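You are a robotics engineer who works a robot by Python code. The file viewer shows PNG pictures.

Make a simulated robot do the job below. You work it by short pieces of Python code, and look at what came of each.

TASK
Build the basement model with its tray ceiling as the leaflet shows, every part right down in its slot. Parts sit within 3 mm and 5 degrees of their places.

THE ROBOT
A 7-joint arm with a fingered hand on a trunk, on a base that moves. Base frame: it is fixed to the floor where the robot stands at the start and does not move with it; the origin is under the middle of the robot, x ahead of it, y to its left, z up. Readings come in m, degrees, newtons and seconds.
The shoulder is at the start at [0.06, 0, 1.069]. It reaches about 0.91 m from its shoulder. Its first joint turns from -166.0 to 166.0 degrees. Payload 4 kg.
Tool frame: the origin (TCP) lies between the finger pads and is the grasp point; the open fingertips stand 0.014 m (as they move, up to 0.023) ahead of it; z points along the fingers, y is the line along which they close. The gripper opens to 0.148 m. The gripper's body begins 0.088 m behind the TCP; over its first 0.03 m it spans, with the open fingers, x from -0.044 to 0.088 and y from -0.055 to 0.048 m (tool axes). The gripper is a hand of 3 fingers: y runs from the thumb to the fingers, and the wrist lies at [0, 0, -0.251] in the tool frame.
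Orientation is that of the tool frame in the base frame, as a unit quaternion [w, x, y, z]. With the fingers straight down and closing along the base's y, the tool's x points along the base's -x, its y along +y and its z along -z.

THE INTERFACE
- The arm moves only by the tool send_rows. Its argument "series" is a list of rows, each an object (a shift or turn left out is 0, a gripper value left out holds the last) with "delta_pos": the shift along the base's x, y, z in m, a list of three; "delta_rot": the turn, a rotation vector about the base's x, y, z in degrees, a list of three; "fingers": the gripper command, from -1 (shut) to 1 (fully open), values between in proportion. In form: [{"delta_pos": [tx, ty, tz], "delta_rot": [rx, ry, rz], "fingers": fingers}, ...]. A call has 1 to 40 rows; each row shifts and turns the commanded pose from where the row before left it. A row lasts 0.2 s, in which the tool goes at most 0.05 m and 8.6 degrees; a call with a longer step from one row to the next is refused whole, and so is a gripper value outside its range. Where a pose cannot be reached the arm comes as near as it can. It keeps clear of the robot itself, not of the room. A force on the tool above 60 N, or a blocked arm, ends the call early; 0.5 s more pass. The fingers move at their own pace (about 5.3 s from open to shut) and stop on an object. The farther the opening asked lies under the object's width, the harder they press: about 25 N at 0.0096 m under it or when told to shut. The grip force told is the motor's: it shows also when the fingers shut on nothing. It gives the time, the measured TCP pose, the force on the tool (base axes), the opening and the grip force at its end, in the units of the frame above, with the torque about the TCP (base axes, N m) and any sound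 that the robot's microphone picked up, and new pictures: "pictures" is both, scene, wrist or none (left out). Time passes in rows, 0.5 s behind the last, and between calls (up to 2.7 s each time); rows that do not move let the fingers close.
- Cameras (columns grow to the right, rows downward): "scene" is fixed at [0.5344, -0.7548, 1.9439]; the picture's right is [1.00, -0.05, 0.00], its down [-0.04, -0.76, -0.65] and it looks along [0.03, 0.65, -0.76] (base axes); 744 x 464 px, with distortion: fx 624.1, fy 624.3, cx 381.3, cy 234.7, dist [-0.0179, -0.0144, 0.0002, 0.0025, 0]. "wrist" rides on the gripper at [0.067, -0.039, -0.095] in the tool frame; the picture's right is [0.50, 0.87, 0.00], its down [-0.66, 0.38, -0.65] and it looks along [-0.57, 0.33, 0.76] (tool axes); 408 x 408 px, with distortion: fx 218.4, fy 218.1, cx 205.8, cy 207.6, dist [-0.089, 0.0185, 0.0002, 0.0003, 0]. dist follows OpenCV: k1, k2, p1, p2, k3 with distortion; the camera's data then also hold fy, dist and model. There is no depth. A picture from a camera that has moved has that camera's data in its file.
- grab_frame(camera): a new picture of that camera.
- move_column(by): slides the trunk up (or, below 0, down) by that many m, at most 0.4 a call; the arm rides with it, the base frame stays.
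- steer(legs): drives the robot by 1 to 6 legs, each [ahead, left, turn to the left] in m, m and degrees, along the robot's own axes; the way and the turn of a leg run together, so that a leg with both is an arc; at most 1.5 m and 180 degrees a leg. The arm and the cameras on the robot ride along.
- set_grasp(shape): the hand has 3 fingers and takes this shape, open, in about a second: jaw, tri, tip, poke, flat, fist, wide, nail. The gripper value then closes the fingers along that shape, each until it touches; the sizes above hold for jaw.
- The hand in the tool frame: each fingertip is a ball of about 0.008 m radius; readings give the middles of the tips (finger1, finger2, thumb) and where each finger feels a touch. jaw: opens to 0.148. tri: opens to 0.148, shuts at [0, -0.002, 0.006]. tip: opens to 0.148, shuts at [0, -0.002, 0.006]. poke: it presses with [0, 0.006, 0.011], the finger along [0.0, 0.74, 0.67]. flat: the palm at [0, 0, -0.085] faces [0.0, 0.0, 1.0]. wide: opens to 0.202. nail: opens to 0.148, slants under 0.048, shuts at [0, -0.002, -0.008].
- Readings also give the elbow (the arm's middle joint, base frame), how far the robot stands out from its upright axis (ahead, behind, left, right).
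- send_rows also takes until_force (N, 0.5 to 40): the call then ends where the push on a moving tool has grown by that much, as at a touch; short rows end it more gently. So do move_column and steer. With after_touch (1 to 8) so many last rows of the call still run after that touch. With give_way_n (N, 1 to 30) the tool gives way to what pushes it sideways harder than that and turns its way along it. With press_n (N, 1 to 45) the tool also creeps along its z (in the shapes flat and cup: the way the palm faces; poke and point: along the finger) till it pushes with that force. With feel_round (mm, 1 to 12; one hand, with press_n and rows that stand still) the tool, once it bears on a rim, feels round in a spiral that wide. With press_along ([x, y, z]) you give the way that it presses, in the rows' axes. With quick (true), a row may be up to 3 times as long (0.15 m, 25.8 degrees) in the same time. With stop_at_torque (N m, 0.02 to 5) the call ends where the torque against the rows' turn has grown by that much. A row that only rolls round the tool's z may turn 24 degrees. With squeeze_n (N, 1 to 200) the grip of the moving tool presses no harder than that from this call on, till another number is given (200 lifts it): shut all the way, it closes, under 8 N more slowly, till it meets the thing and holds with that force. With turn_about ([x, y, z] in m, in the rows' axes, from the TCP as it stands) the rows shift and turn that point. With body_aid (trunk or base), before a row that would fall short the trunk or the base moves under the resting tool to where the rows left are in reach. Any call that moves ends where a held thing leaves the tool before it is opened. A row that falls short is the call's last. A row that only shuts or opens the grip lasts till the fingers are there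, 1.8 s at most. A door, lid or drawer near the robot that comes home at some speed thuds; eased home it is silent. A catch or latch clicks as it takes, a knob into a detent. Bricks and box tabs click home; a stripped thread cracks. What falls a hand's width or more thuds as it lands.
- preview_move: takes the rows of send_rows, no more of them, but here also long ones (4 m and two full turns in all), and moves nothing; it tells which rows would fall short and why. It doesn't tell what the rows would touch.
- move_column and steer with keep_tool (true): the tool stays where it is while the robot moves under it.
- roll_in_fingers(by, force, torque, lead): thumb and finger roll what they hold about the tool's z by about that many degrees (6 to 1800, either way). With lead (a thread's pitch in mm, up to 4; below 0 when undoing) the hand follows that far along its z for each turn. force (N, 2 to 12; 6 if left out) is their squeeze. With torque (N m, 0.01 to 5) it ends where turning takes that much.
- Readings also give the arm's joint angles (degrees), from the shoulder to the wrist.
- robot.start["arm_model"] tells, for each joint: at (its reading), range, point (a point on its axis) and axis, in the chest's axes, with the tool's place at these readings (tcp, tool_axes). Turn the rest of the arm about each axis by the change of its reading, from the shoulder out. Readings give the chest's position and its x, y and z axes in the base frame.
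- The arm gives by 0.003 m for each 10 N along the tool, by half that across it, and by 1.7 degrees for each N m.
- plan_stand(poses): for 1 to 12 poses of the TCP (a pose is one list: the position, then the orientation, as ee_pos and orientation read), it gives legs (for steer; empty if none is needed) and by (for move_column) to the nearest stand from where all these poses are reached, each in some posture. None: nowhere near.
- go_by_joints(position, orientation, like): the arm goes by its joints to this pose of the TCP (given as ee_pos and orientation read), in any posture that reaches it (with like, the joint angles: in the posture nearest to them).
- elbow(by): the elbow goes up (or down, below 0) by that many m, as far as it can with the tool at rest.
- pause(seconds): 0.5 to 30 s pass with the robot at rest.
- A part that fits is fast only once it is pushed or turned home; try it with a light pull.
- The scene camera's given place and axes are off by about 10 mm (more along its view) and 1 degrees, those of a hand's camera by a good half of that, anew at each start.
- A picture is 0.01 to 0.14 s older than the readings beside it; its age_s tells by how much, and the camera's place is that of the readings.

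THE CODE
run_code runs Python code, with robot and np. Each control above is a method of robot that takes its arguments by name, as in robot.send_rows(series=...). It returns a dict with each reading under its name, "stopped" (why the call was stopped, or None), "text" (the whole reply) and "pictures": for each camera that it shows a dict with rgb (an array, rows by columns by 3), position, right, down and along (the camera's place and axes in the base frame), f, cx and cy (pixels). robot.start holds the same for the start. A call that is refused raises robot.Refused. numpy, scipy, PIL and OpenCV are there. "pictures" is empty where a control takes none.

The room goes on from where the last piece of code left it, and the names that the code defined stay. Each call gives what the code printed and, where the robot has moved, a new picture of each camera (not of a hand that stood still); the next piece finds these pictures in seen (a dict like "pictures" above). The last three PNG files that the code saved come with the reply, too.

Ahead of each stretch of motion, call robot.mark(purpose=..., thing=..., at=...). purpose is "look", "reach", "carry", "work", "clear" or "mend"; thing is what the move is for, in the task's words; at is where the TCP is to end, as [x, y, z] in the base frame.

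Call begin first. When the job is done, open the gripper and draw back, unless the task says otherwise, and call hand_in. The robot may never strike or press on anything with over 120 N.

Request:
begin()

```text
The code runs in /workdir/runs/start0.
time: 0.0
ee_pos: [0.2814, -0.1971, 1.051]
orientation: [0.0, 0.001, 1.0, 0.001]
ft_force: [0.6, -0.2, 0.1]
ft_torque: [-0.04, 0.02, -0.01]
width: 0.1479
grip_force: 0.0
shape: jaw
fingertips: [[0.0714, 0.0413, 0.0059], [-0.0707, 0.041, 0.0058], [0.0001, -0.0818, 0.0061]]
joint angles: [34.1, -8.1, -7.0, 123.5, -1.1, 64.5, -130.6]
elbow: [0.0466, 0.0029, 1.4069]
trunk travel left (down, up): [-0.504, 0.086]
robot x, y, heading: [0.0027, 0.0014, -0.3]
stands out: [0.364, 0.285, 0.333, 0.289]
chest position: [0.0008, 0.0016, 1.0683]
chest axes: [[1.0, 0.0, 0.0], [0.0, 1.0, 0.0], [0.0, 0.0, 1.0]]
at 0 s; pictures: scene, wrist
```

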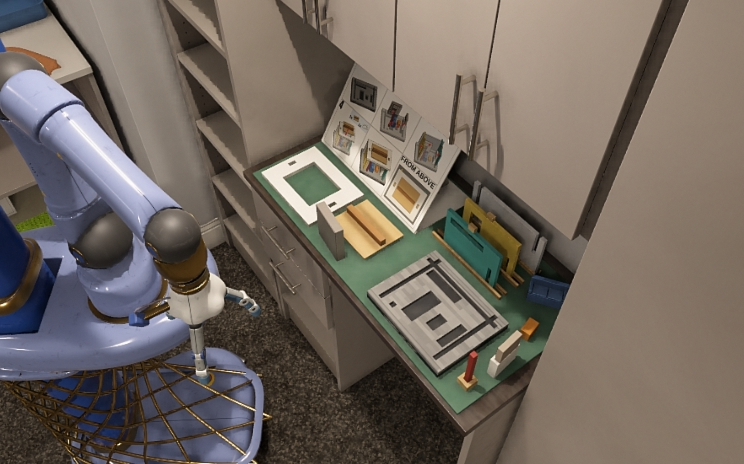

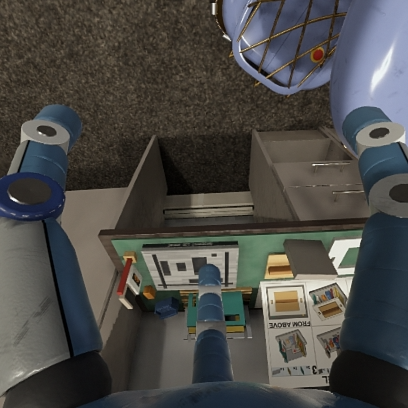

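```python
import cv2, json
from PIL import Image
s=robot.start
print(s.keys())
for k,v in s.items():
    if k not in('pictures','text'): print(k,v)
for c,p in s['pictures'].items():
    print(c,{k:v for k,v in p.items() if k!='rgb'})
def save(im,name,box=None,z=1,interp=cv2.INTER_CUBIC):
    if box: im=im[box[1]:box[3],box[0]:box[2]]
    im=cv2.resize(im,None,fx=z,fy=z,interpolation=interp)
    Image.fromarray(im).save(name)
sc0=s['pictures']['scene'];wr0=s['pictures']['wrist']
save(sc0['rgb'],'a.png',(310,50,470,240),6)
save(sc0['rgb'],'b.png',(350,170,590,420),5)
save(wr0['rgb'],'c.png',(90,220,380,400),4)
```

```text
dict_keys(['stopped', 'text', 'time', 'ee_pos', 'orientation', 'ft_force', 'ft_torque', 'width', 'grip_force', 'shape', 'fingertips', 'joint angles', 'elbow', 'trunk travel left (down, up)', 'robot x, y, heading', 'stands out', 'chest position', 'chest axes', 'pictures', 'arm_model'])
stopped None
time 0.0
ee_pos [0.2814, -0.1971, 1.051]
orientation [0.0, 0.001, 1.0, 0.001]
ft_force [0.6, -0.2, 0.1]
ft_torque [-0.04, 0.02, -0.01]
width 0.1479
grip_force 0.0
shape jaw
fingertips [[0.0714, 0.0413, 0.0059], [-0.0707, 0.041, 0.0058], [0.0001, -0.0818, 0.0061]]
joint angles [34.1, -8.1, -7.0, 123.5, -1.1, 64.5, -130.6]
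elbow [0.0466, 0.0029, 1.4069]
trunk travel left (down, up) [-0.504, 0.086]
robot x, y, heading [0.0027, 0.0014, -0.3]
stands out [0.364, 0.285, 0.333, 0.289]
chest position [0.0008, 0.0016, 1.0683]
chest axes [[1.0, 0.0, 0.0], [0.0, 1.0, 0.0], [0.0, 0.0, 1.0]]
arm_model {'at': [34.11, -8.06, -7.0, 123.5, -1.08, 64.51, -130.58], 'range': [[-164.0, 164.0], [-84.0, 118.0], [-147.0, 147.0], [2.0, 147.0], [-164.0, 164.0], [-115.0, 115.0], [-172.0, 172.0]], 'point': [[0.06, 0.0, -0.1617], [0.06, 0.0, 0.0002], [0.0483, 0.0079, 0.1002], [0.0481, 0.0026, 0.3386], [0.1306, -0.0689, 0.327], [0.2813, -0.198, 0.2323], [0.2814, -0.198, 0.1623]], 'axis': [[0.0, 0.0, -1.0], [0.5608, 0.828, 0.0], [-0.1161, 0.0786, 0.9901], [0.6565, 0.7541, 0.0171], [0.6856, -0.5871, -0.4304], [0.6505, 0.7595, 0.0001], [0.0, 0.0, -1.0]], 'slides': [False, False, False, False, False, False, False], 'tcp': [0.2814, -0.198, -0.0184], 'tool_axes': [[-1.0, 0.0, 0.0], [0.0, 1.0, 0.0], [0.0, 0.0, -1.0]]}
scene {'position': array([ 0.5344, -0.7548,  1.9439]), 'right': array([ 0.9986, -0.0534,  0.    ]), 'down': array([-0.0406, -0.7582, -0.6507]), 'along': array([ 0.0348,  0.6498, -0.7593]), 'f': 624.1, 'cx': 381.3, 'cy': 234.7, 'fy': 624.3, 'dist': array([-0.0179, -0.0144,  0.0002,  0.0025,  0.    ]), 'model': 'radial', 'age_s': 0.02}
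wrist {'position': array([ 0.2144, -0.2362,  1.1447]), 'right': array([-0.5001,  0.866 ,  0.002 ]), 'down': array([0.6553, 0.3769, 0.6546]), 'along': array([ 0.5661,  0.3286, -0.756 ]), 'f': 218.4, 'cx': 205.8, 'cy': 207.6, 'fy': 218.1, 'dist': array([-0.089 ,  0.0185,  0.0002,  0.0003,  0.    ]), 'model': 'radial', 'age_s': 0.026}
at 0 s; pictures: a.png, b.png, c.png
```

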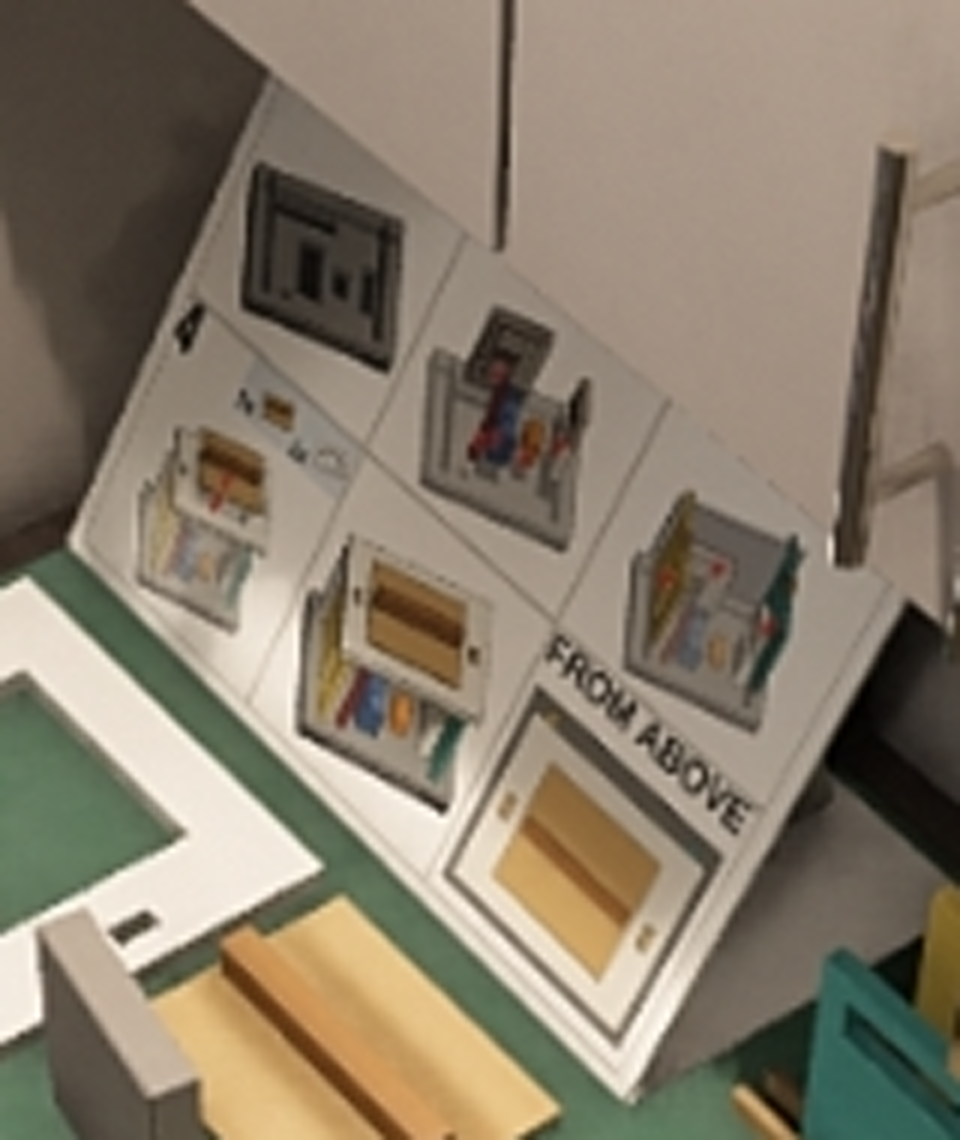

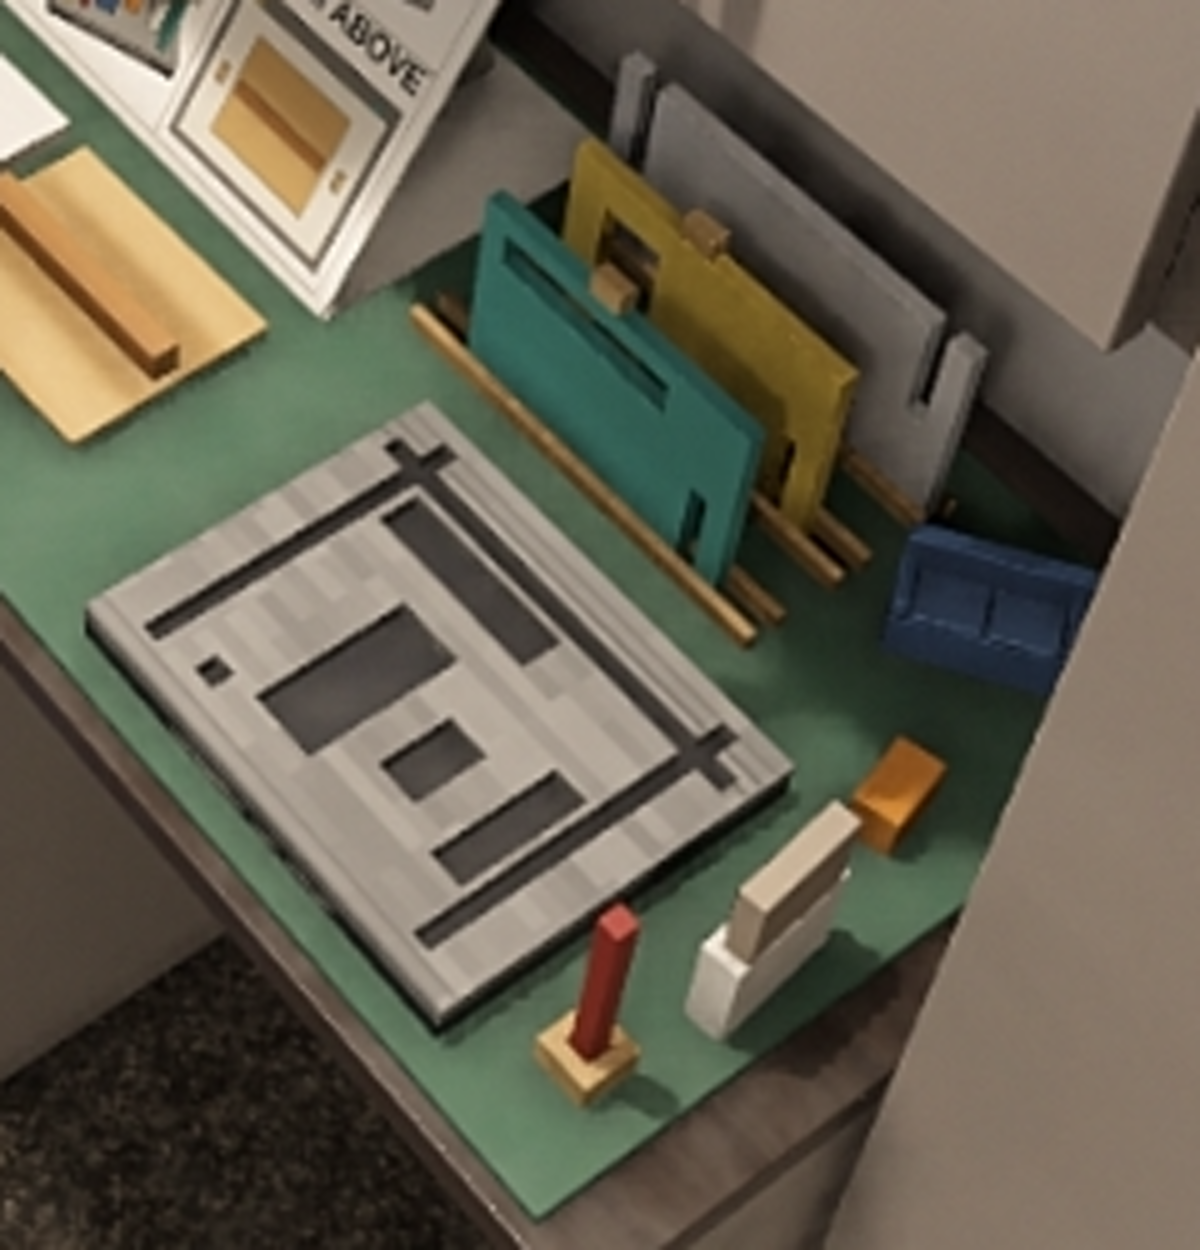

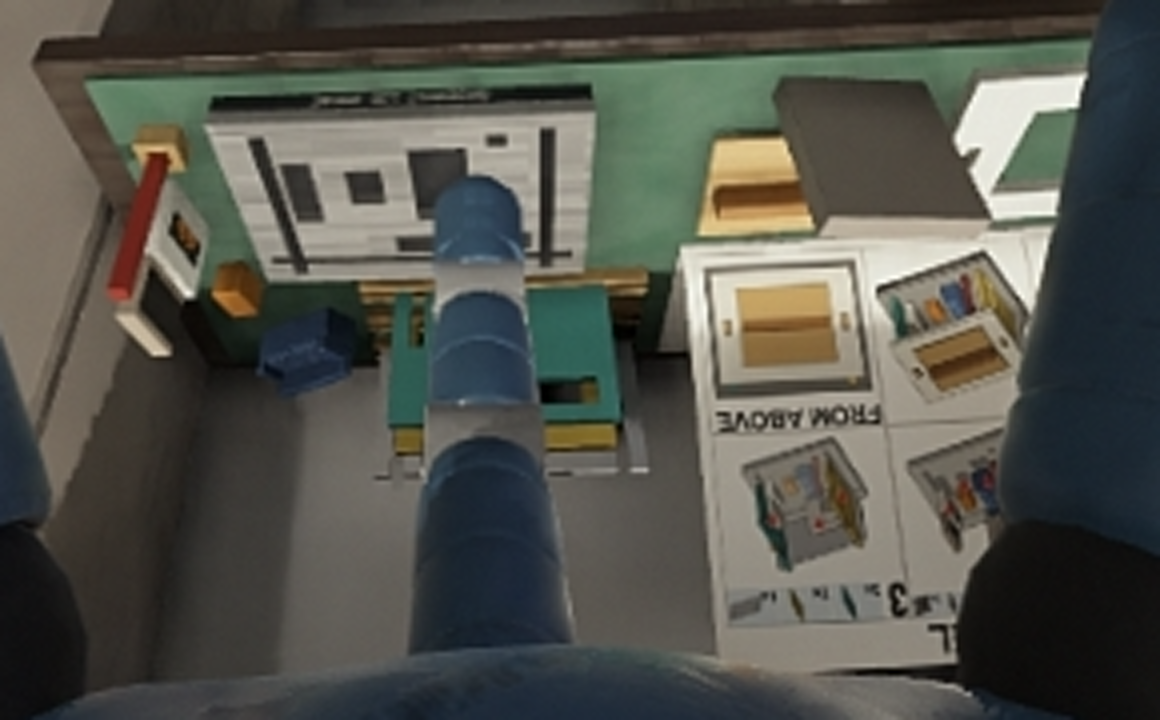

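```python
from scipy.spatial.transform import Rotation as Rot
from scipy.optimize import least_squares
np.set_printoptions(precision=4,suppress=True,linewidth=150)
def KD(c): return np.array([[c['f'],0,c['cx']],[0,c['fy'],c['cy']],[0,0,1.]]),np.array(c['dist'],float)
def RC(c):
    R=np.array([c['right'],c['down'],c['along']],float).T
    u,_,vt=np.linalg.svd(R); return u@vt
def ray(c,uv):
    K,D=KD(c)
    p=cv2.undistortPointsIter(np.array(uv,float).reshape(-1,1,2),K,D,None,None,(3,50,1e-9)).reshape(-1,2)
    d=np.c_[p,np.ones(len(p))]@RC(c).T
    d/=np.linalg.norm(d,axis=1)[:,None]
    return d if np.ndim(uv)>1 else d[0]
def proj(c,P):
    K,D=KD(c); P=np.array(P,float)
    q=(P.reshape(-1,3)-c['position'])@RC(c)
    uv=cv2.projectPoints(q,np.zeros(3),np.zeros(3),K,D)[0].reshape(-1,2)
    return uv if P.ndim>1 else uv[0]
def onz(c,uv,z):
    d=ray(c,uv);o=np.array(c['position'])
    t=(z-o[2])/d[...,2]
    return o+d*(t[...,None] if np.ndim(t) else t)
def tri(obs):
    A=np.zeros((3,3));b=np.zeros(3)
    for c,uv in obs:
        d=ray(c,uv);M=np.eye(3)-np.outer(d,d);A+=M;b+=M@c['position']
    P=np.linalg.solve(A,b)
    return P,[np.round(proj(c,P)-uv,1) for c,uv in obs]
def B(x,y): return (350+(x+.5)/5-.5,170+(y+.5)/5-.5)
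def C(x,y): return (90+(x+.5)/4-.5,220+(y+.5)/4-.5)
for n,a,b in [('plate FR',B(440,1015),C(207,127)),('plate FL',B(87,610),C(596,113)),('plate BL',B(430,402),C(583,272)),('plate BR',B(795,768),C(268,280)),('mat FR',B(538,1220),C(84,80)),('post top',B(620,920),C(120,294)),('teal TL',B(497,195),C(622,420)),('teal TR',B(757,435),C(389,425)),('leaf BR',B(325,316),C(680,246))]:
    print(n,*tri([(sc0,a),(wr0,b)]))
save(sc0['rgb'],'a.png',None,2)
save(wr0['rgb'],'b.png',None,3)
save(sc0['rgb'],'c.png',(240,130,420,280),6)
```

```text
plate FR [ 0.6801 -0.1541  0.8035] [array([-0.1,  1. ]), array([0.5, 0.6])]
plate FL [0.5461 0.0531 0.8024] [array([0.2, 1.3]), array([0.9, 0.7])]
plate BL [0.7125 0.1626 0.8023] [array([0.4, 1.7]), array([1.1, 0.9])]
plate BR [ 0.8451 -0.0475  0.804 ] [array([0. , 1.6]), array([0.8, 0.8])]
mat FR [ 0.7113 -0.2332  0.7775] [array([-0.4,  1.7]), array([0.8, 1. ])]
post top [ 0.741  -0.1677  0.8952] [array([-0.1,  1.7]), array([0.9, 1. ])]
teal TL [0.742  0.2073 0.897 ] [array([0.5, 1.3]), array([0.9, 0.7])]
teal TR [0.8349 0.0605 0.8976] [array([0.3, 1.7]), array([0.9, 0.9])]
leaf BR [0.6708 0.2328 0.7825] [array([0.8, 2.4]), array([1.7, 1.2])]
at 0 s; pictures: a.png, b.png, c.png
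```

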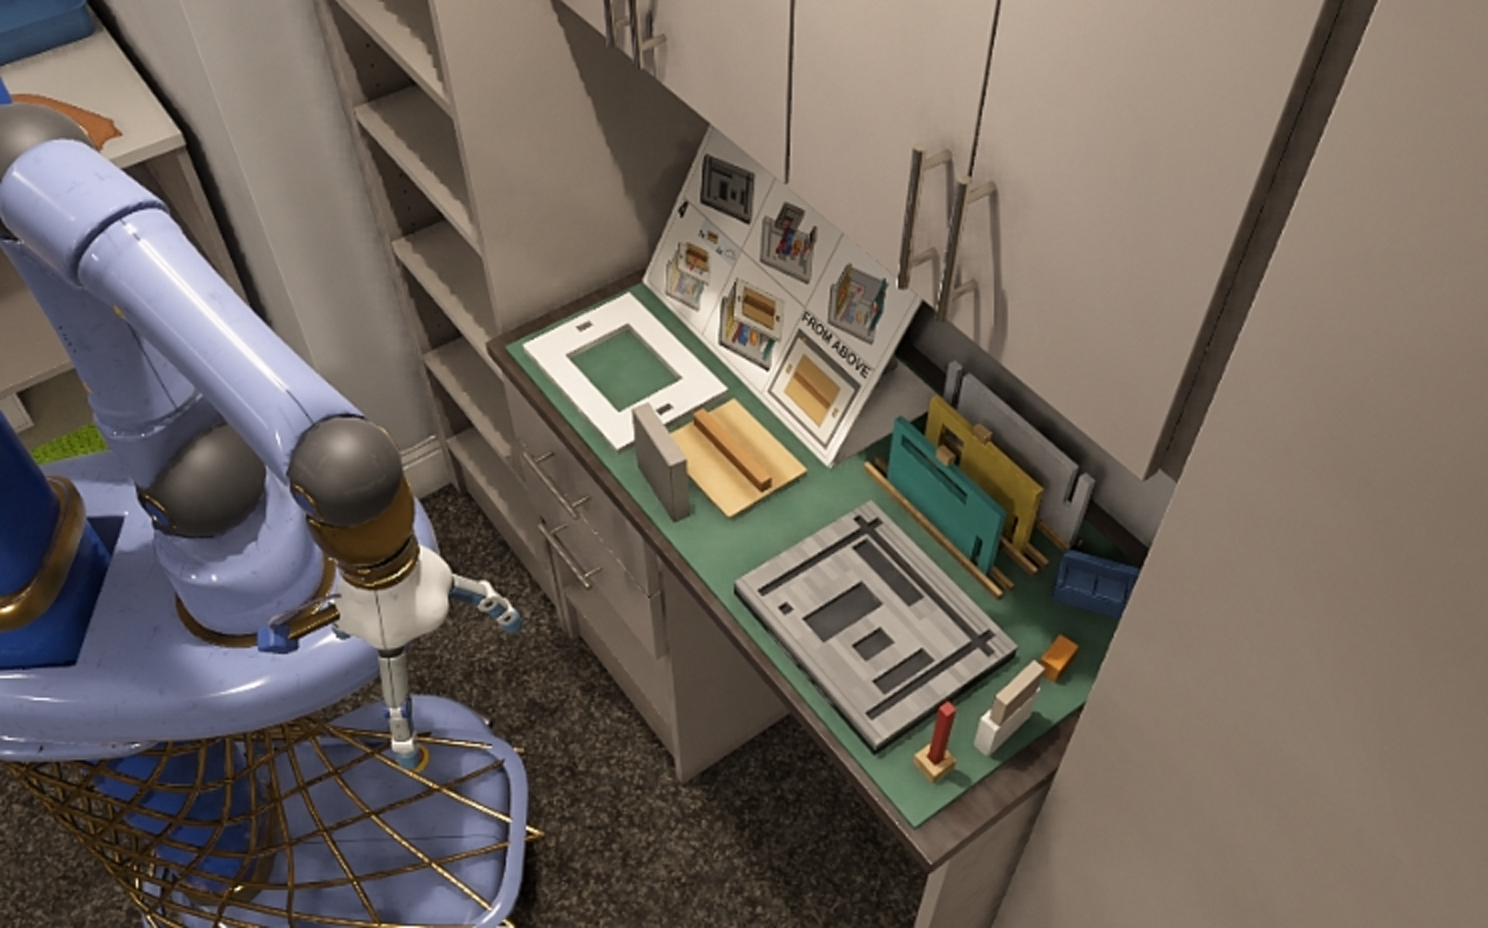

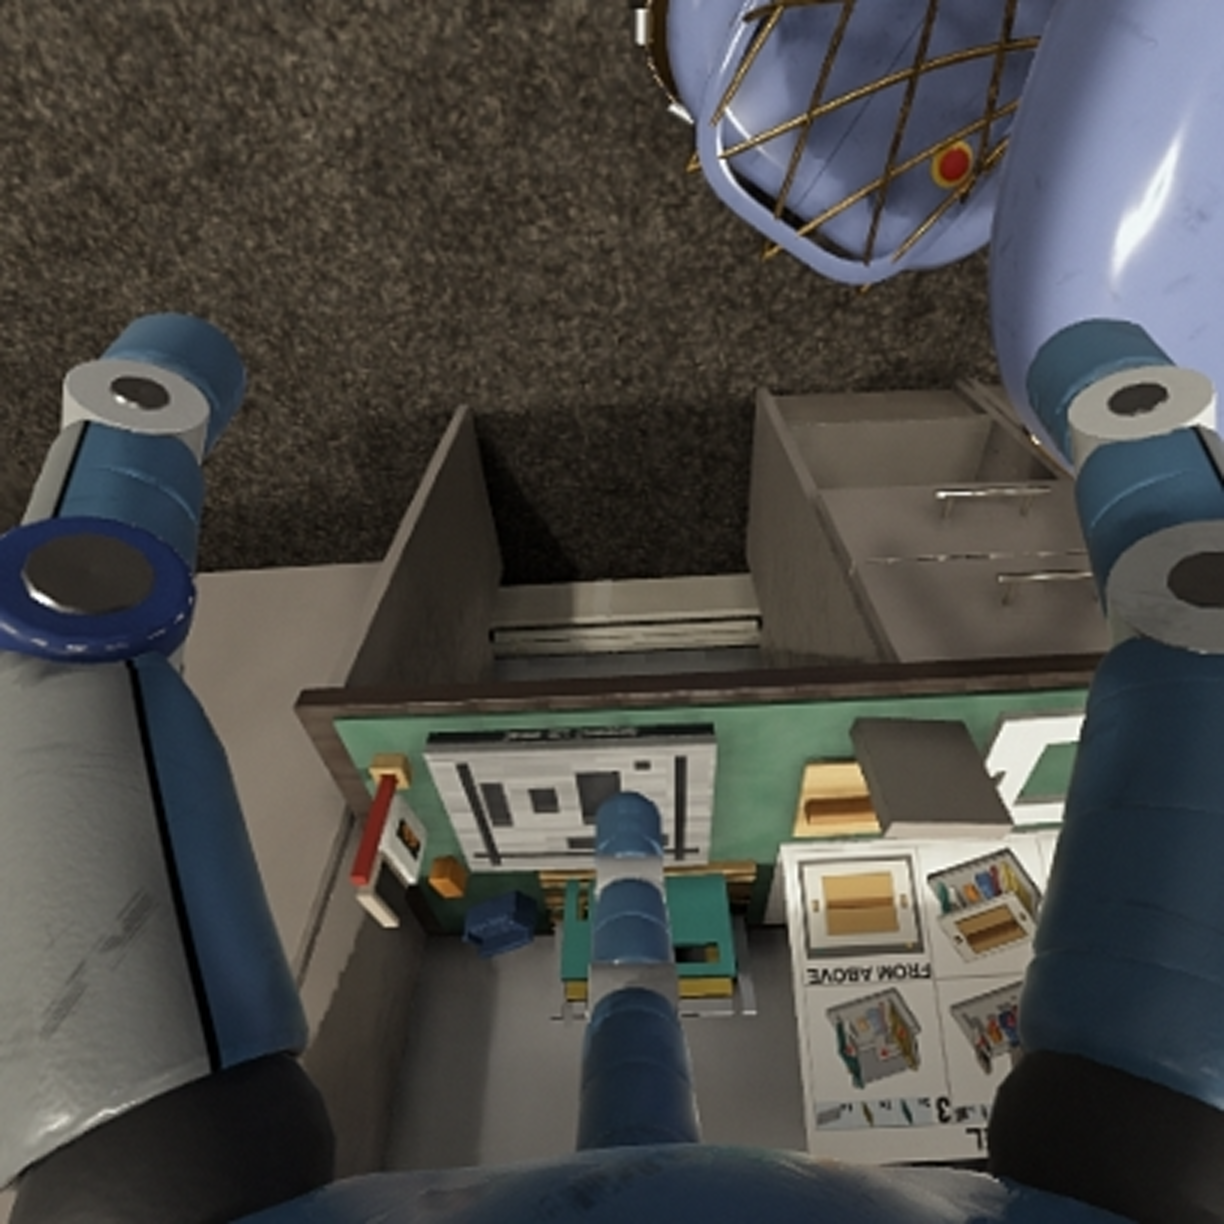

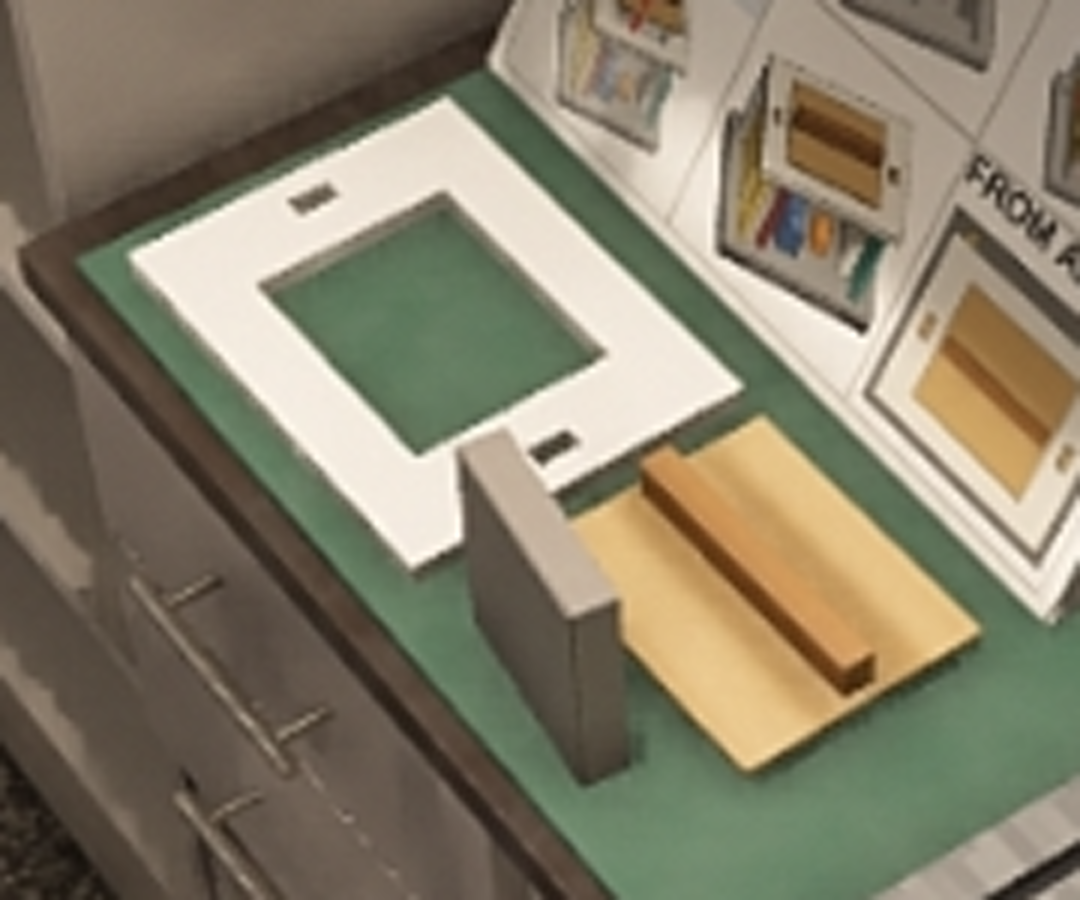

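```python
TH=np.radians(33.0)
RD=Rot.from_euler('z',TH).as_matrix()  # desk->base
def d2b(p): return np.array(p,float)@RD.T
def b2d(p): return np.array(p,float)@RD
def S2(x,y): return ((x+.5)/2-.5,(y+.5)/2-.5)
for n,uv,z in [('desk FR',S2(928,868),.778),('desk FL',S2(488,342),.778),('mat FR',S2(915,828),.78),('mat FL',S2(506,346),.78),('desk right edge',S2(1075,735),.778),('desk left edge',S2(645,270),.778),('desk back edge',S2(1145,548),.778),('desk back edge',S2(915,340),.778),('floor cab',S2(680,780),0)]:
    print(n,b2d(onz(sc0,uv,z)))
def onplane(c,uv,ax,val):
    d=b2d(ray(c,uv));o=b2d(c['position']);t=(val-o[ax])/d[...,ax]
    return o+d*(t[...,None] if np.ndim(t) else t)
print('cam',b2d(sc0['position']))
for v in(-.55,-.58,-.6,-.62): print('cupb corner',onplane(sc0,S2(1144,479),1,v))
for u in (.55,.6,.65,.7,.75):
    print(u,[onplane(sc0,S2(*p),0,u) for p in [(1144,479),(788,182),(555,0),(925,295)]])
def rect(c,z,u0,u1,v0,v1,ppm=2000,grid=0.05):
    us=np.arange(u1,u0,-1/ppm);vs=np.arange(v1,v0,-1/ppm)
    V,U=np.meshgrid(vs,us)
    P=d2b(np.stack([U,V,np.full_like(U,z)],-1).reshape(-1,3))
    q=(P-c['position'])@RC(c)
    x=q[:,0]/q[:,2];y=q[:,1]/q[:,2];r2=x*x+y*y;k1,k2,p1,p2,k3=c['dist']
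    rad=1+k1*r2+k2*r2*r2
    xd=x*rad+2*p1*x*y+p2*(r2+2*x*x);yd=y*rad+p1*(r2+2*y*y)+2*p2*x*y
    uv=np.c_[xd*c['f']+c['cx'],yd*c['fy']+c['cy']];uv[(q[:,2]<=0)|(r2>3)]=-10
    uv=uv.reshape(len(us),len(vs),2).astype(np.float32)
    im=cv2.remap(c['rgb'],uv[...,0],uv[...,1],cv2.INTER_CUBIC)
    if grid:
        ov=im.copy()
        for u in np.arange(np.ceil(u0/grid)*grid,u1,grid):
            y=int(round((u1-u)*ppm));cv2.line(ov,(0,y),(im.shape[1],y),(255,0,255),1);cv2.putText(im,'%.3f'%u,(2,y-2),0,.4,(255,255,0),1);cv2.putText(ov,'%.3f'%u,(2,y-2),0,.4,(255,255,0),1)
        for v in np.arange(np.ceil(v0/grid)*grid,v1,grid):
            x=int(round((v1-v)*ppm));cv2.line(ov,(x,0),(x,im.shape[0]),(255,0,255),1);cv2.putText(im,'%.3f'%v,(x+2,12),0,.4,(255,255,0),1);cv2.putText(ov,'%.3f'%v,(x+2,12),0,.4,(255,255,0),1)
        im=cv2.addWeighted(im,.7,ov,.3,0)
    return im
save(rect(sc0,.78,.4,.95,-.7,.35,1400),'a.png')
W3=lambda x,y:((x+.5)/3-.5,(y+.5)/3-.5)
print('right wall floor',[b2d(onz(wr0,W3(*p),0)) for p in [(200,573),(380,562),(500,586),(750,574),(465,405),(760,390)]])
print('back wall/desk',[b2d(onz(wr0,W3(*p),.78)) for p in [(428,935),(760,925),(296,706)]])
print('robot in desk',b2d([0,0,0]))
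```

```text
desk FR [ 0.4555 -0.6199  0.778 ]
desk FL [0.4585 0.2867 0.778 ]
mat FR [ 0.4714 -0.5818  0.78  ]
mat FL [0.4737 0.2634 0.78  ]
desk right edge [ 0.6736 -0.6012  0.778 ]
desk left edge [0.7101 0.2867 0.778 ]
desk back edge [ 0.9149 -0.4758  0.778 ]
desk back edge [ 0.927  -0.0504  0.778 ]
floor cab [ 0.4969 -0.0531  0.    ]
cam [ 0.0371 -0.9241  1.9439]
cupb corner [ 0.7222 -0.55    1.1082]
cupb corner [ 0.6673 -0.58    1.1752]
cupb corner [ 0.6306 -0.6     1.2199]
cupb corner [ 0.594  -0.62    1.2646]
0.55 [array([ 0.55  , -0.644 ,  1.3183]), array([ 0.55  , -0.2542,  1.3219]), array([0.55  , 0.1316, 1.3116]), array([ 0.55  , -0.4249,  1.3214])]
0.6 [array([ 0.6   , -0.6167,  1.2573]), array([ 0.6   , -0.1889,  1.2613]), array([0.6   , 0.2345, 1.2499]), array([ 0.6   , -0.3763,  1.2607])]
0.65 [array([ 0.65  , -0.5894,  1.1963]), array([ 0.65  , -0.1236,  1.2006]), array([0.65  , 0.3374, 1.1883]), array([ 0.65  , -0.3276,  1.2   ])]
0.7 [array([ 0.7   , -0.5621,  1.1353]), array([ 0.7   , -0.0583,  1.14  ]), array([0.7   , 0.4403, 1.1266]), array([ 0.7   , -0.279 ,  1.1393])]
0.75 [array([ 0.75  , -0.5348,  1.0743]), array([0.75  , 0.0071, 1.0794]), array([0.75  , 0.5433, 1.065 ]), array([ 0.75  , -0.2303,  1.0786])]
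right wall floor [array([ 0.84  , -1.2918,  0.    ]), array([ 0.8367, -0.8694,  0.    ]), array([ 0.9166, -0.6196,  0.    ]), array([ 0.9131, -0.0708,  0.    ]), array([ 0.5015, -0.6146,  0.    ]), array([ 0.5021, -0.0829,  0.    ])]
back wall/desk [array([ 0.8925, -0.6081,  0.78  ]), array([ 0.8833, -0.1773,  0.78  ]), array([ 0.4438, -0.6081,  0.78  ])]
robot in desk [0. 0. 0.]
at 0 s; pictures: a.png
```

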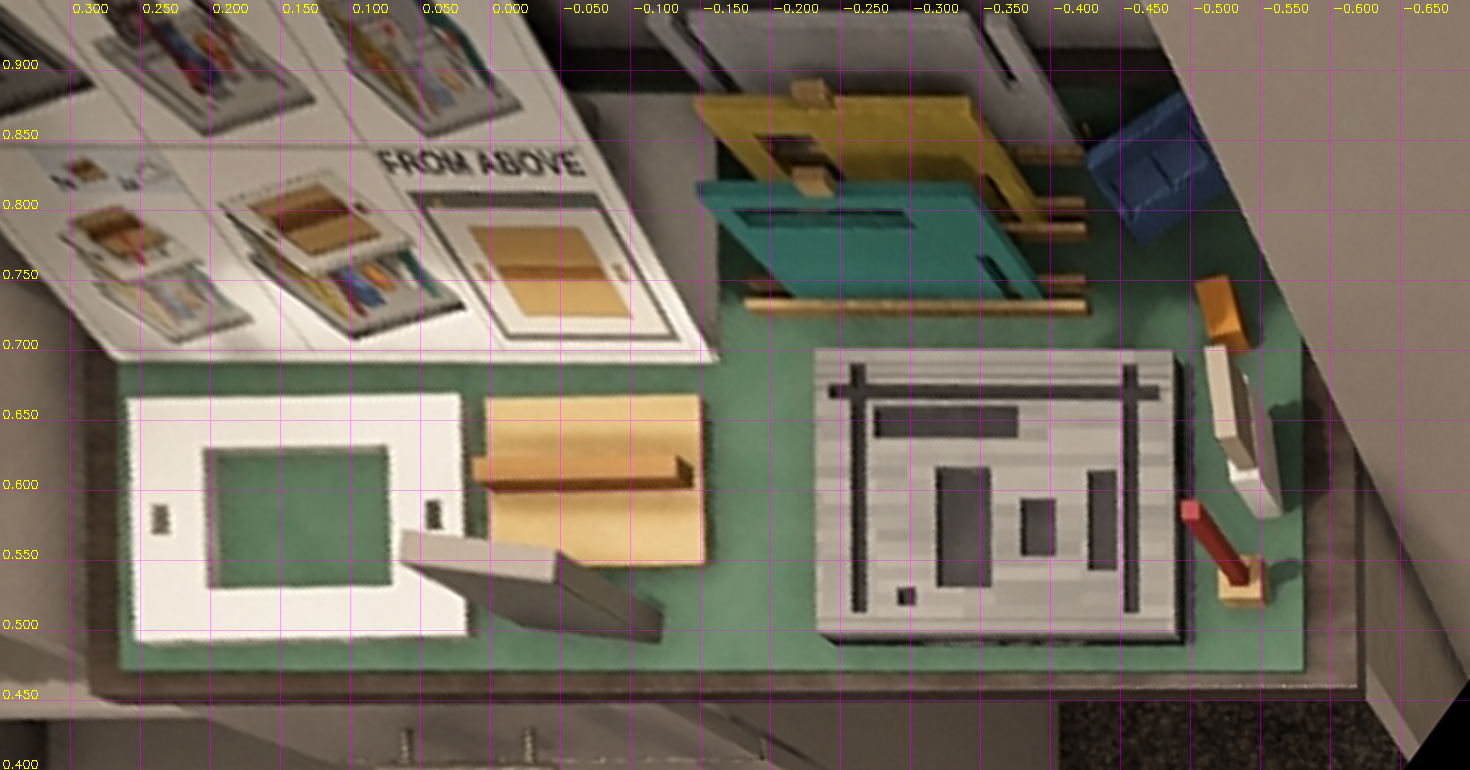

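```python
print('estop',tri([(sc0,S2(413,760)),(wr0,W3(953,163))]))
for z in (.2,.25,.3,.35):
    print(z,[onz(sc0,S2(*p),z) for p in [(527,790),(520,870),(480,915),(440,698)]],[onz(wr0,W3(*p),z) for p in [(700,150),(740,220),(860,282),(960,262)]])
for z in (.7,.75,.8,.85,.9):
    print('disc',z,[onz(sc0,S2(*p),z) for p in [(432,530),(410,480),(300,715),(150,750),(0,757)]],[onz(wr0,W3(*p),z) for p in [(1055,0),(1010,150),(990,290),(1010,380),(1070,470)]])
AM=robot.start['arm_model']
def fk(q,chest=(0,0,0),Rch=np.eye(3)):
    R=np.eye(3);t=np.zeros(3);pts=[];axs=[]
    for i in range(7):
        p=R@np.array(AM['point'][i])+t;a=R@np.array(AM['axis'][i]);a/=np.linalg.norm(a)
        pts.append(p);axs.append(a)
        Q=Rot.from_rotvec(a*np.radians(q[i]-AM['at'][i])).as_matrix()
        R=Q@R;t=Q@(t-p)+p
    tcp=R@np.array(AM['tcp'])+t;Rt=R@np.array(AM['tool_axes']).T
    return np.array(pts)@Rch.T+chest,np.array(axs)@Rch.T,Rch@tcp+chest,Rch@Rt
print(fk([0]*7))
pts,axs,tcp,Rt=fk(AM['at'],np.array(s['chest position']))
im=cv2.resize(sc0['rgb'],None,fx=3,fy=3,interpolation=cv2.INTER_CUBIC)
for p in list(pts)+[tcp]+[tcp+Rt@np.array(f) for f in s['fingertips']]+[wr0['position']]:
    uv=(proj(sc0,p)+.5)*3-.5;cv2.circle(im,tuple(int(x) for x in uv),4,(255,0,0),-1)
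    print(p,uv,'px per cm',3*624*.01/((p-sc0['position'])@sc0['along']))
save(im,'a.png',(0,100,900,1392))
print(robot.start['text'])
print([m for m in dir(robot) if not m.startswith('_')])
```

```text
estop (array([0.0931, 0.0828, 0.378 ]), [array([-0.4,  0.4]), array([0. , 0.5])])
0.2 [array([0.2232, 0.1204, 0.2   ]), array([ 0.2214, -0.005 ,  0.2   ]), array([ 0.1693, -0.0686,  0.2   ]), array([0.0734, 0.2868, 0.2   ])] [array([ 0.2167, -0.1191,  0.2   ]), array([ 0.2548, -0.032 ,  0.2   ]), array([0.2314, 0.1515, 0.2   ]), array([0.1402, 0.2496, 0.2   ])]
0.25 [array([0.2322, 0.0953, 0.25  ]), array([ 0.2304, -0.0265,  0.25  ]), array([ 0.1798, -0.0883,  0.25  ]), array([0.0867, 0.2569, 0.25  ])] [array([ 0.2166, -0.1253,  0.25  ]), array([ 0.2526, -0.0429,  0.25  ]), array([0.2305, 0.1309, 0.25  ]), array([0.1441, 0.2239, 0.25  ])]
0.3 [array([0.2411, 0.0702, 0.3   ]), array([ 0.2394, -0.048 ,  0.3   ]), array([ 0.1902, -0.108 ,  0.3   ]), array([0.0999, 0.2271, 0.3   ])] [array([ 0.2165, -0.1315,  0.3   ]), array([ 0.2505, -0.0537,  0.3   ]), array([0.2296, 0.1104, 0.3   ]), array([0.148 , 0.1982, 0.3   ])]
0.35 [array([0.25  , 0.0451, 0.35  ]), array([ 0.2483, -0.0695,  0.35  ]), array([ 0.2007, -0.1276,  0.35  ]), array([0.1131, 0.1972, 0.35  ])] [array([ 0.2164, -0.1377,  0.35  ]), array([ 0.2483, -0.0645,  0.35  ]), array([0.2287, 0.0899, 0.35  ]), array([0.152 , 0.1725, 0.35  ])]
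disc 0.7 [array([0.1679, 0.2323, 0.7   ]), array([0.1292, 0.3171, 0.7   ]), array([ 0.0493, -0.026 ,  0.7   ]), array([-0.1106, -0.0623,  0.7   ]), array([-0.2777, -0.0635,  0.7   ])] [array([ 0.0623, -0.0612,  0.7   ]), array([ 0.1206, -0.0282,  0.7   ]), array([0.1806, 0.0222, 0.7   ]), array([0.2139, 0.082 , 0.7   ]), array([0.2357, 0.1818, 0.7   ])]
disc 0.75 [array([0.1826, 0.1926, 0.75  ]), array([0.1455, 0.274 , 0.75  ]), array([ 0.0688, -0.0553,  0.75  ]), array([-0.0847, -0.0901,  0.75  ]), array([-0.2451, -0.0913,  0.75  ])] [array([ 0.0794, -0.0808,  0.75  ]), array([ 0.1311, -0.0516,  0.75  ]), array([ 0.1844, -0.0068,  0.75  ]), array([0.214 , 0.0462, 0.75  ]), array([0.2333, 0.1348, 0.75  ])]
disc 0.8 [array([0.1974, 0.1529, 0.8   ]), array([0.1618, 0.2309, 0.8   ]), array([ 0.0883, -0.0846,  0.8   ]), array([-0.0588, -0.1179,  0.8   ]), array([-0.2124, -0.119 ,  0.8   ])] [array([ 0.0965, -0.1005,  0.8   ]), array([ 0.1417, -0.075 ,  0.8   ]), array([ 0.1882, -0.0359,  0.8   ]), array([0.214 , 0.0104, 0.8   ]), array([0.2309, 0.0878, 0.8   ])]
disc 0.85 [array([0.2121, 0.1132, 0.85  ]), array([0.178 , 0.1878, 0.85  ]), array([ 0.1078, -0.1139,  0.85  ]), array([-0.0328, -0.1458,  0.85  ]), array([-0.1798, -0.1468,  0.85  ])] [array([ 0.1136, -0.1202,  0.85  ]), array([ 0.1522, -0.0984,  0.85  ]), array([ 0.192 , -0.0649,  0.85  ]), array([ 0.2141, -0.0253,  0.85  ]), array([0.2285, 0.0408, 0.85  ])]
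disc 0.9 [array([0.2268, 0.0736, 0.9   ]), array([0.1943, 0.1447, 0.9   ]), array([ 0.1273, -0.1432,  0.9   ]), array([-0.0069, -0.1736,  0.9   ]), array([-0.1471, -0.1746,  0.9   ])] [array([ 0.1307, -0.1399,  0.9   ]), array([ 0.1628, -0.1218,  0.9   ]), array([ 0.1958, -0.094 ,  0.9   ]), array([ 0.2141, -0.0611,  0.9   ]), array([ 0.2261, -0.0062,  0.9   ])]
(array([[ 0.06  ,  0.    , -0.1617],
       [ 0.06  ,  0.    ,  0.0002],
       [ 0.06  , -0.    ,  0.1012],
       [ 0.0965, -0.0001,  0.3368],
       [ 0.06  , -0.    ,  0.4404],
       [ 0.0601, -0.0001,  0.6603],
       [ 0.06  , -0.    ,  0.7303]]), array([[ 0.    ,  0.    , -1.    ],
       [-0.    ,  1.    ,  0.    ],
       [ 0.    , -0.    ,  1.    ],
       [ 0.    ,  1.    ,  0.    ],
       [-0.    , -0.    ,  1.    ],
       [-0.    ,  1.    ,  0.    ],
       [-0.0001, -0.0001,  1.    ]]), array([ 0.06 , -0.   ,  0.911]), array([[-0.    , -1.    , -0.0001],
       [ 1.    , -0.    , -0.0001],
       [ 0.0001, -0.0001,  1.    ]]))
[0.0608 0.0016 0.9066] [388.7532 883.1978] px per cm 14.82596913903245
[0.0608 0.0016 1.0685] [308.0174 730.2259] px per cm 16.425106174887055
[0.0491 0.0095 1.1685] [232.45   609.1068] px per cm 17.519643057487677
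[0.0489 0.0042 1.4069] [ 48.3627 273.6688] px per cm 21.175347145044
[ 0.1314 -0.0673  1.3953] [187.0943 381.9884] px per cm 22.042587692408123
[ 0.2821 -0.1964  1.3006] [521.6622 717.2288] px per cm 22.218899673798777
[ 0.2822 -0.1964  1.2306] [558.6503 811.4146] px per cm 20.900311042850156
[ 0.2822 -0.1964  1.0499] [ 636.4431 1009.842 ] px per cm 18.123975661359555
[ 0.2108 -0.1551  1.044 ] [521.7921 958.1235] px per cm 17.63180302563435
[ 0.3529 -0.1554  1.0441] [771.4753 947.7194] px per cm 17.554519301278365
[ 0.2821 -0.2782  1.0438] [ 620.0215 1149.6918] px per cm 19.017421634432186
[ 0.2144 -0.2362  1.1447] [452.0979 984.5274] px per cm 20.071131575659738
time: 0.0
ee_pos: [0.2814, -0.1971, 1.051]
orientation: [0.0, 0.001, 1.0, 0.001]
ft_force: [0.6, -0.2, 0.1]
ft_torque: [-0.04, 0.02, -0.01]
width: 0.1479
grip_force: 0.0
shape: jaw
fingertips: [[0.0714, 0.0413, 0.0059], [-0.0707, 0.041, 0.0058], [0.0001, -0.0818, 0.0061]]
joint angles: [34.1, -8.1, -7.0, 123.5, -1.1, 64.5, -130.6]
elbow: [0.0466, 0.0029, 1.4069]
trunk travel left (down, up): [-0.504, 0.086]
robot x, y, heading: [0.0027, 0.0014, -0.3]
stands out: [0.364, 0.285, 0.333, 0.289]
chest position: [0.0008, 0.0016, 1.0683]
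chest axes: [[1.0, 0.0, 0.0], [0.0, 1.0, 0.0], [0.0, 0.0, 1.0]]
['Refused', 'start']
at 0 s; pictures: a.png
```

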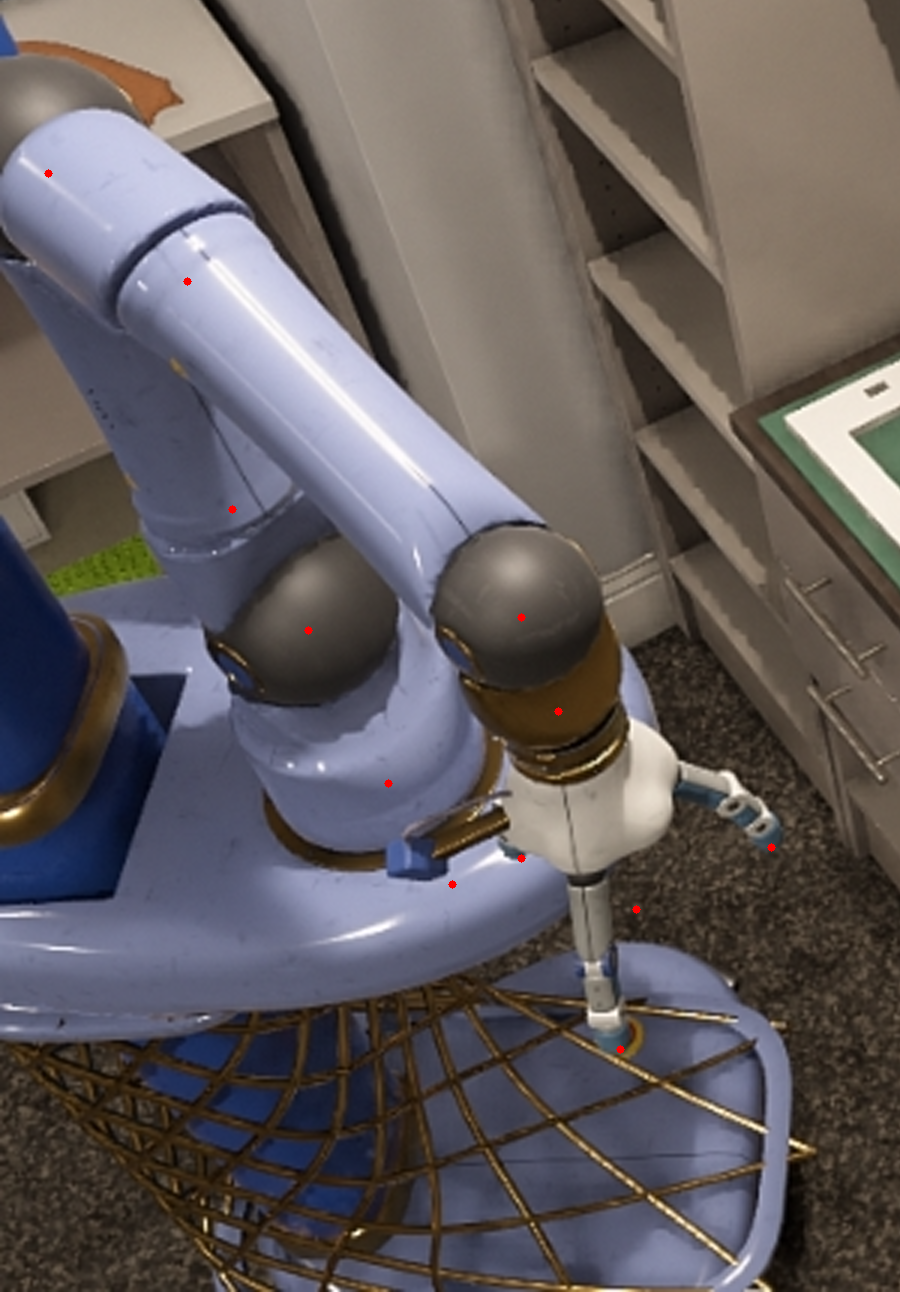

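```python
LOG=[];VIEWS={'w0':dict(wr0,ee=np.array(s['ee_pos']),quat=np.array(s['orientation']),q=s['joint angles'],base=s['robot x, y, heading'])}
cur=s
def q2R(q): return Rot.from_quat([q[1],q[2],q[3],q[0]]).as_matrix()
def R2q(R):
    x,y,z,w=Rot.from_matrix(R).as_quat();return [w,x,y,z]
def show(r):
    global cur
    cur=r;LOG.append({k:v for k,v in r.items() if k!='pictures'})
    R=RD.T@q2R(r['orientation'])
    print('t',r['time'],'stopped:',r['stopped'],'| desk tcp',b2d(r['ee_pos']),'psi %.2f'%np.degrees(np.arctan2(R[1,1],R[0,1])),'z',R[:,2],'F',b2d(r['ft_force']).round(1),'T',b2d(r['ft_torque']).round(2),'w',r['width'],'g',r['grip_force'])
    print('   q',r['joint angles'],'elbow',b2d(r['elbow']),'chest',b2d(r['chest position']),'tips',r['fingertips'])
    ex={k:v for k,v in r.items() if k not in s.keys()}
    if ex: print('   ',ex)
    return r
def snap(name):
    r=robot.grab_frame(camera='wrist');p=r['pictures']['wrist']
    VIEWS[name]=dict(p,ee=np.array(cur['ee_pos']),quat=np.array(cur['orientation']),q=cur['joint angles'],base=cur['robot x, y, heading'],tips=cur['fingertips'])
    return VIEWS[name]
goal=d2b([.18,-.32,0])[:2];x0,y0,h0=s['robot x, y, heading']
th=np.radians(33-h0)
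d=Rot.from_euler('z',-np.radians(h0)-th/2).apply([goal[0]-x0,goal[1]-y0,0])*(th/2)/np.sin(th/2)
print(d,np.degrees(th))
robot.mark(purpose='reach',thing='the basement model parts on the desk',at=d2b([.46,-.517,1.051]).tolist())
r=show(robot.steer(legs=[[float(d[0]),float(d[1]),float(np.degrees(th))]]))
print(r['text'])
w=snap('w1');save(w['rgb'],'a.png',None,3)
```

```text
[ 0.2649 -0.2592  0.    ] 33.3
t 2.3 stopped: None | desk tcp [ 0.4588 -0.5143  1.0507] psi 90.46 z [-0.0019  0.0006 -1.    ] F [ 0.1  0.5 -0.6] T [-0.01  0.03  0.01] w 0.1479 g 0.0
   q [34.1, -8.0, -7.0, 123.5, -1.1, 64.6, -130.6] elbow [ 0.2206 -0.3158  1.407 ] chest [ 0.1767 -0.3175  1.0686] tips [[0.0714, 0.0413, 0.0059], [-0.0707, 0.041, 0.0058], [0.0001, -0.0818, 0.0061]]
time: 2.3
ee_pos: [0.6649, -0.1815, 1.0507]
orientation: [-0.001, -0.288, 0.958, 0.0]
ft_force: [-0.2, 0.5, -0.6]
ft_torque: [-0.03, 0.02, 0.01]
width: 0.1479
grip_force: 0.0
shape: jaw
fingertips: [[0.0714, 0.0413, 0.0059], [-0.0707, 0.041, 0.0058], [0.0001, -0.0818, 0.0061]]
joint angles: [34.1, -8.0, -7.0, 123.5, -1.1, 64.6, -130.6]
elbow: [0.357, -0.1447, 1.407]
trunk travel left (down, up): [-0.504, 0.086]
robot x, y, heading: [0.3198, -0.1734, 33.4]
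stands out: [0.364, 0.348, 0.333, 0.319]
chest position: [0.3211, -0.1701, 1.0686]
chest axes: [[0.8351, 0.5501, -0.0005], [-0.5501, 0.8351, 0.0002], [0.0005, 0.0001, 1.0]]
at 2 s; pictures: scene, wrist, a.png
```

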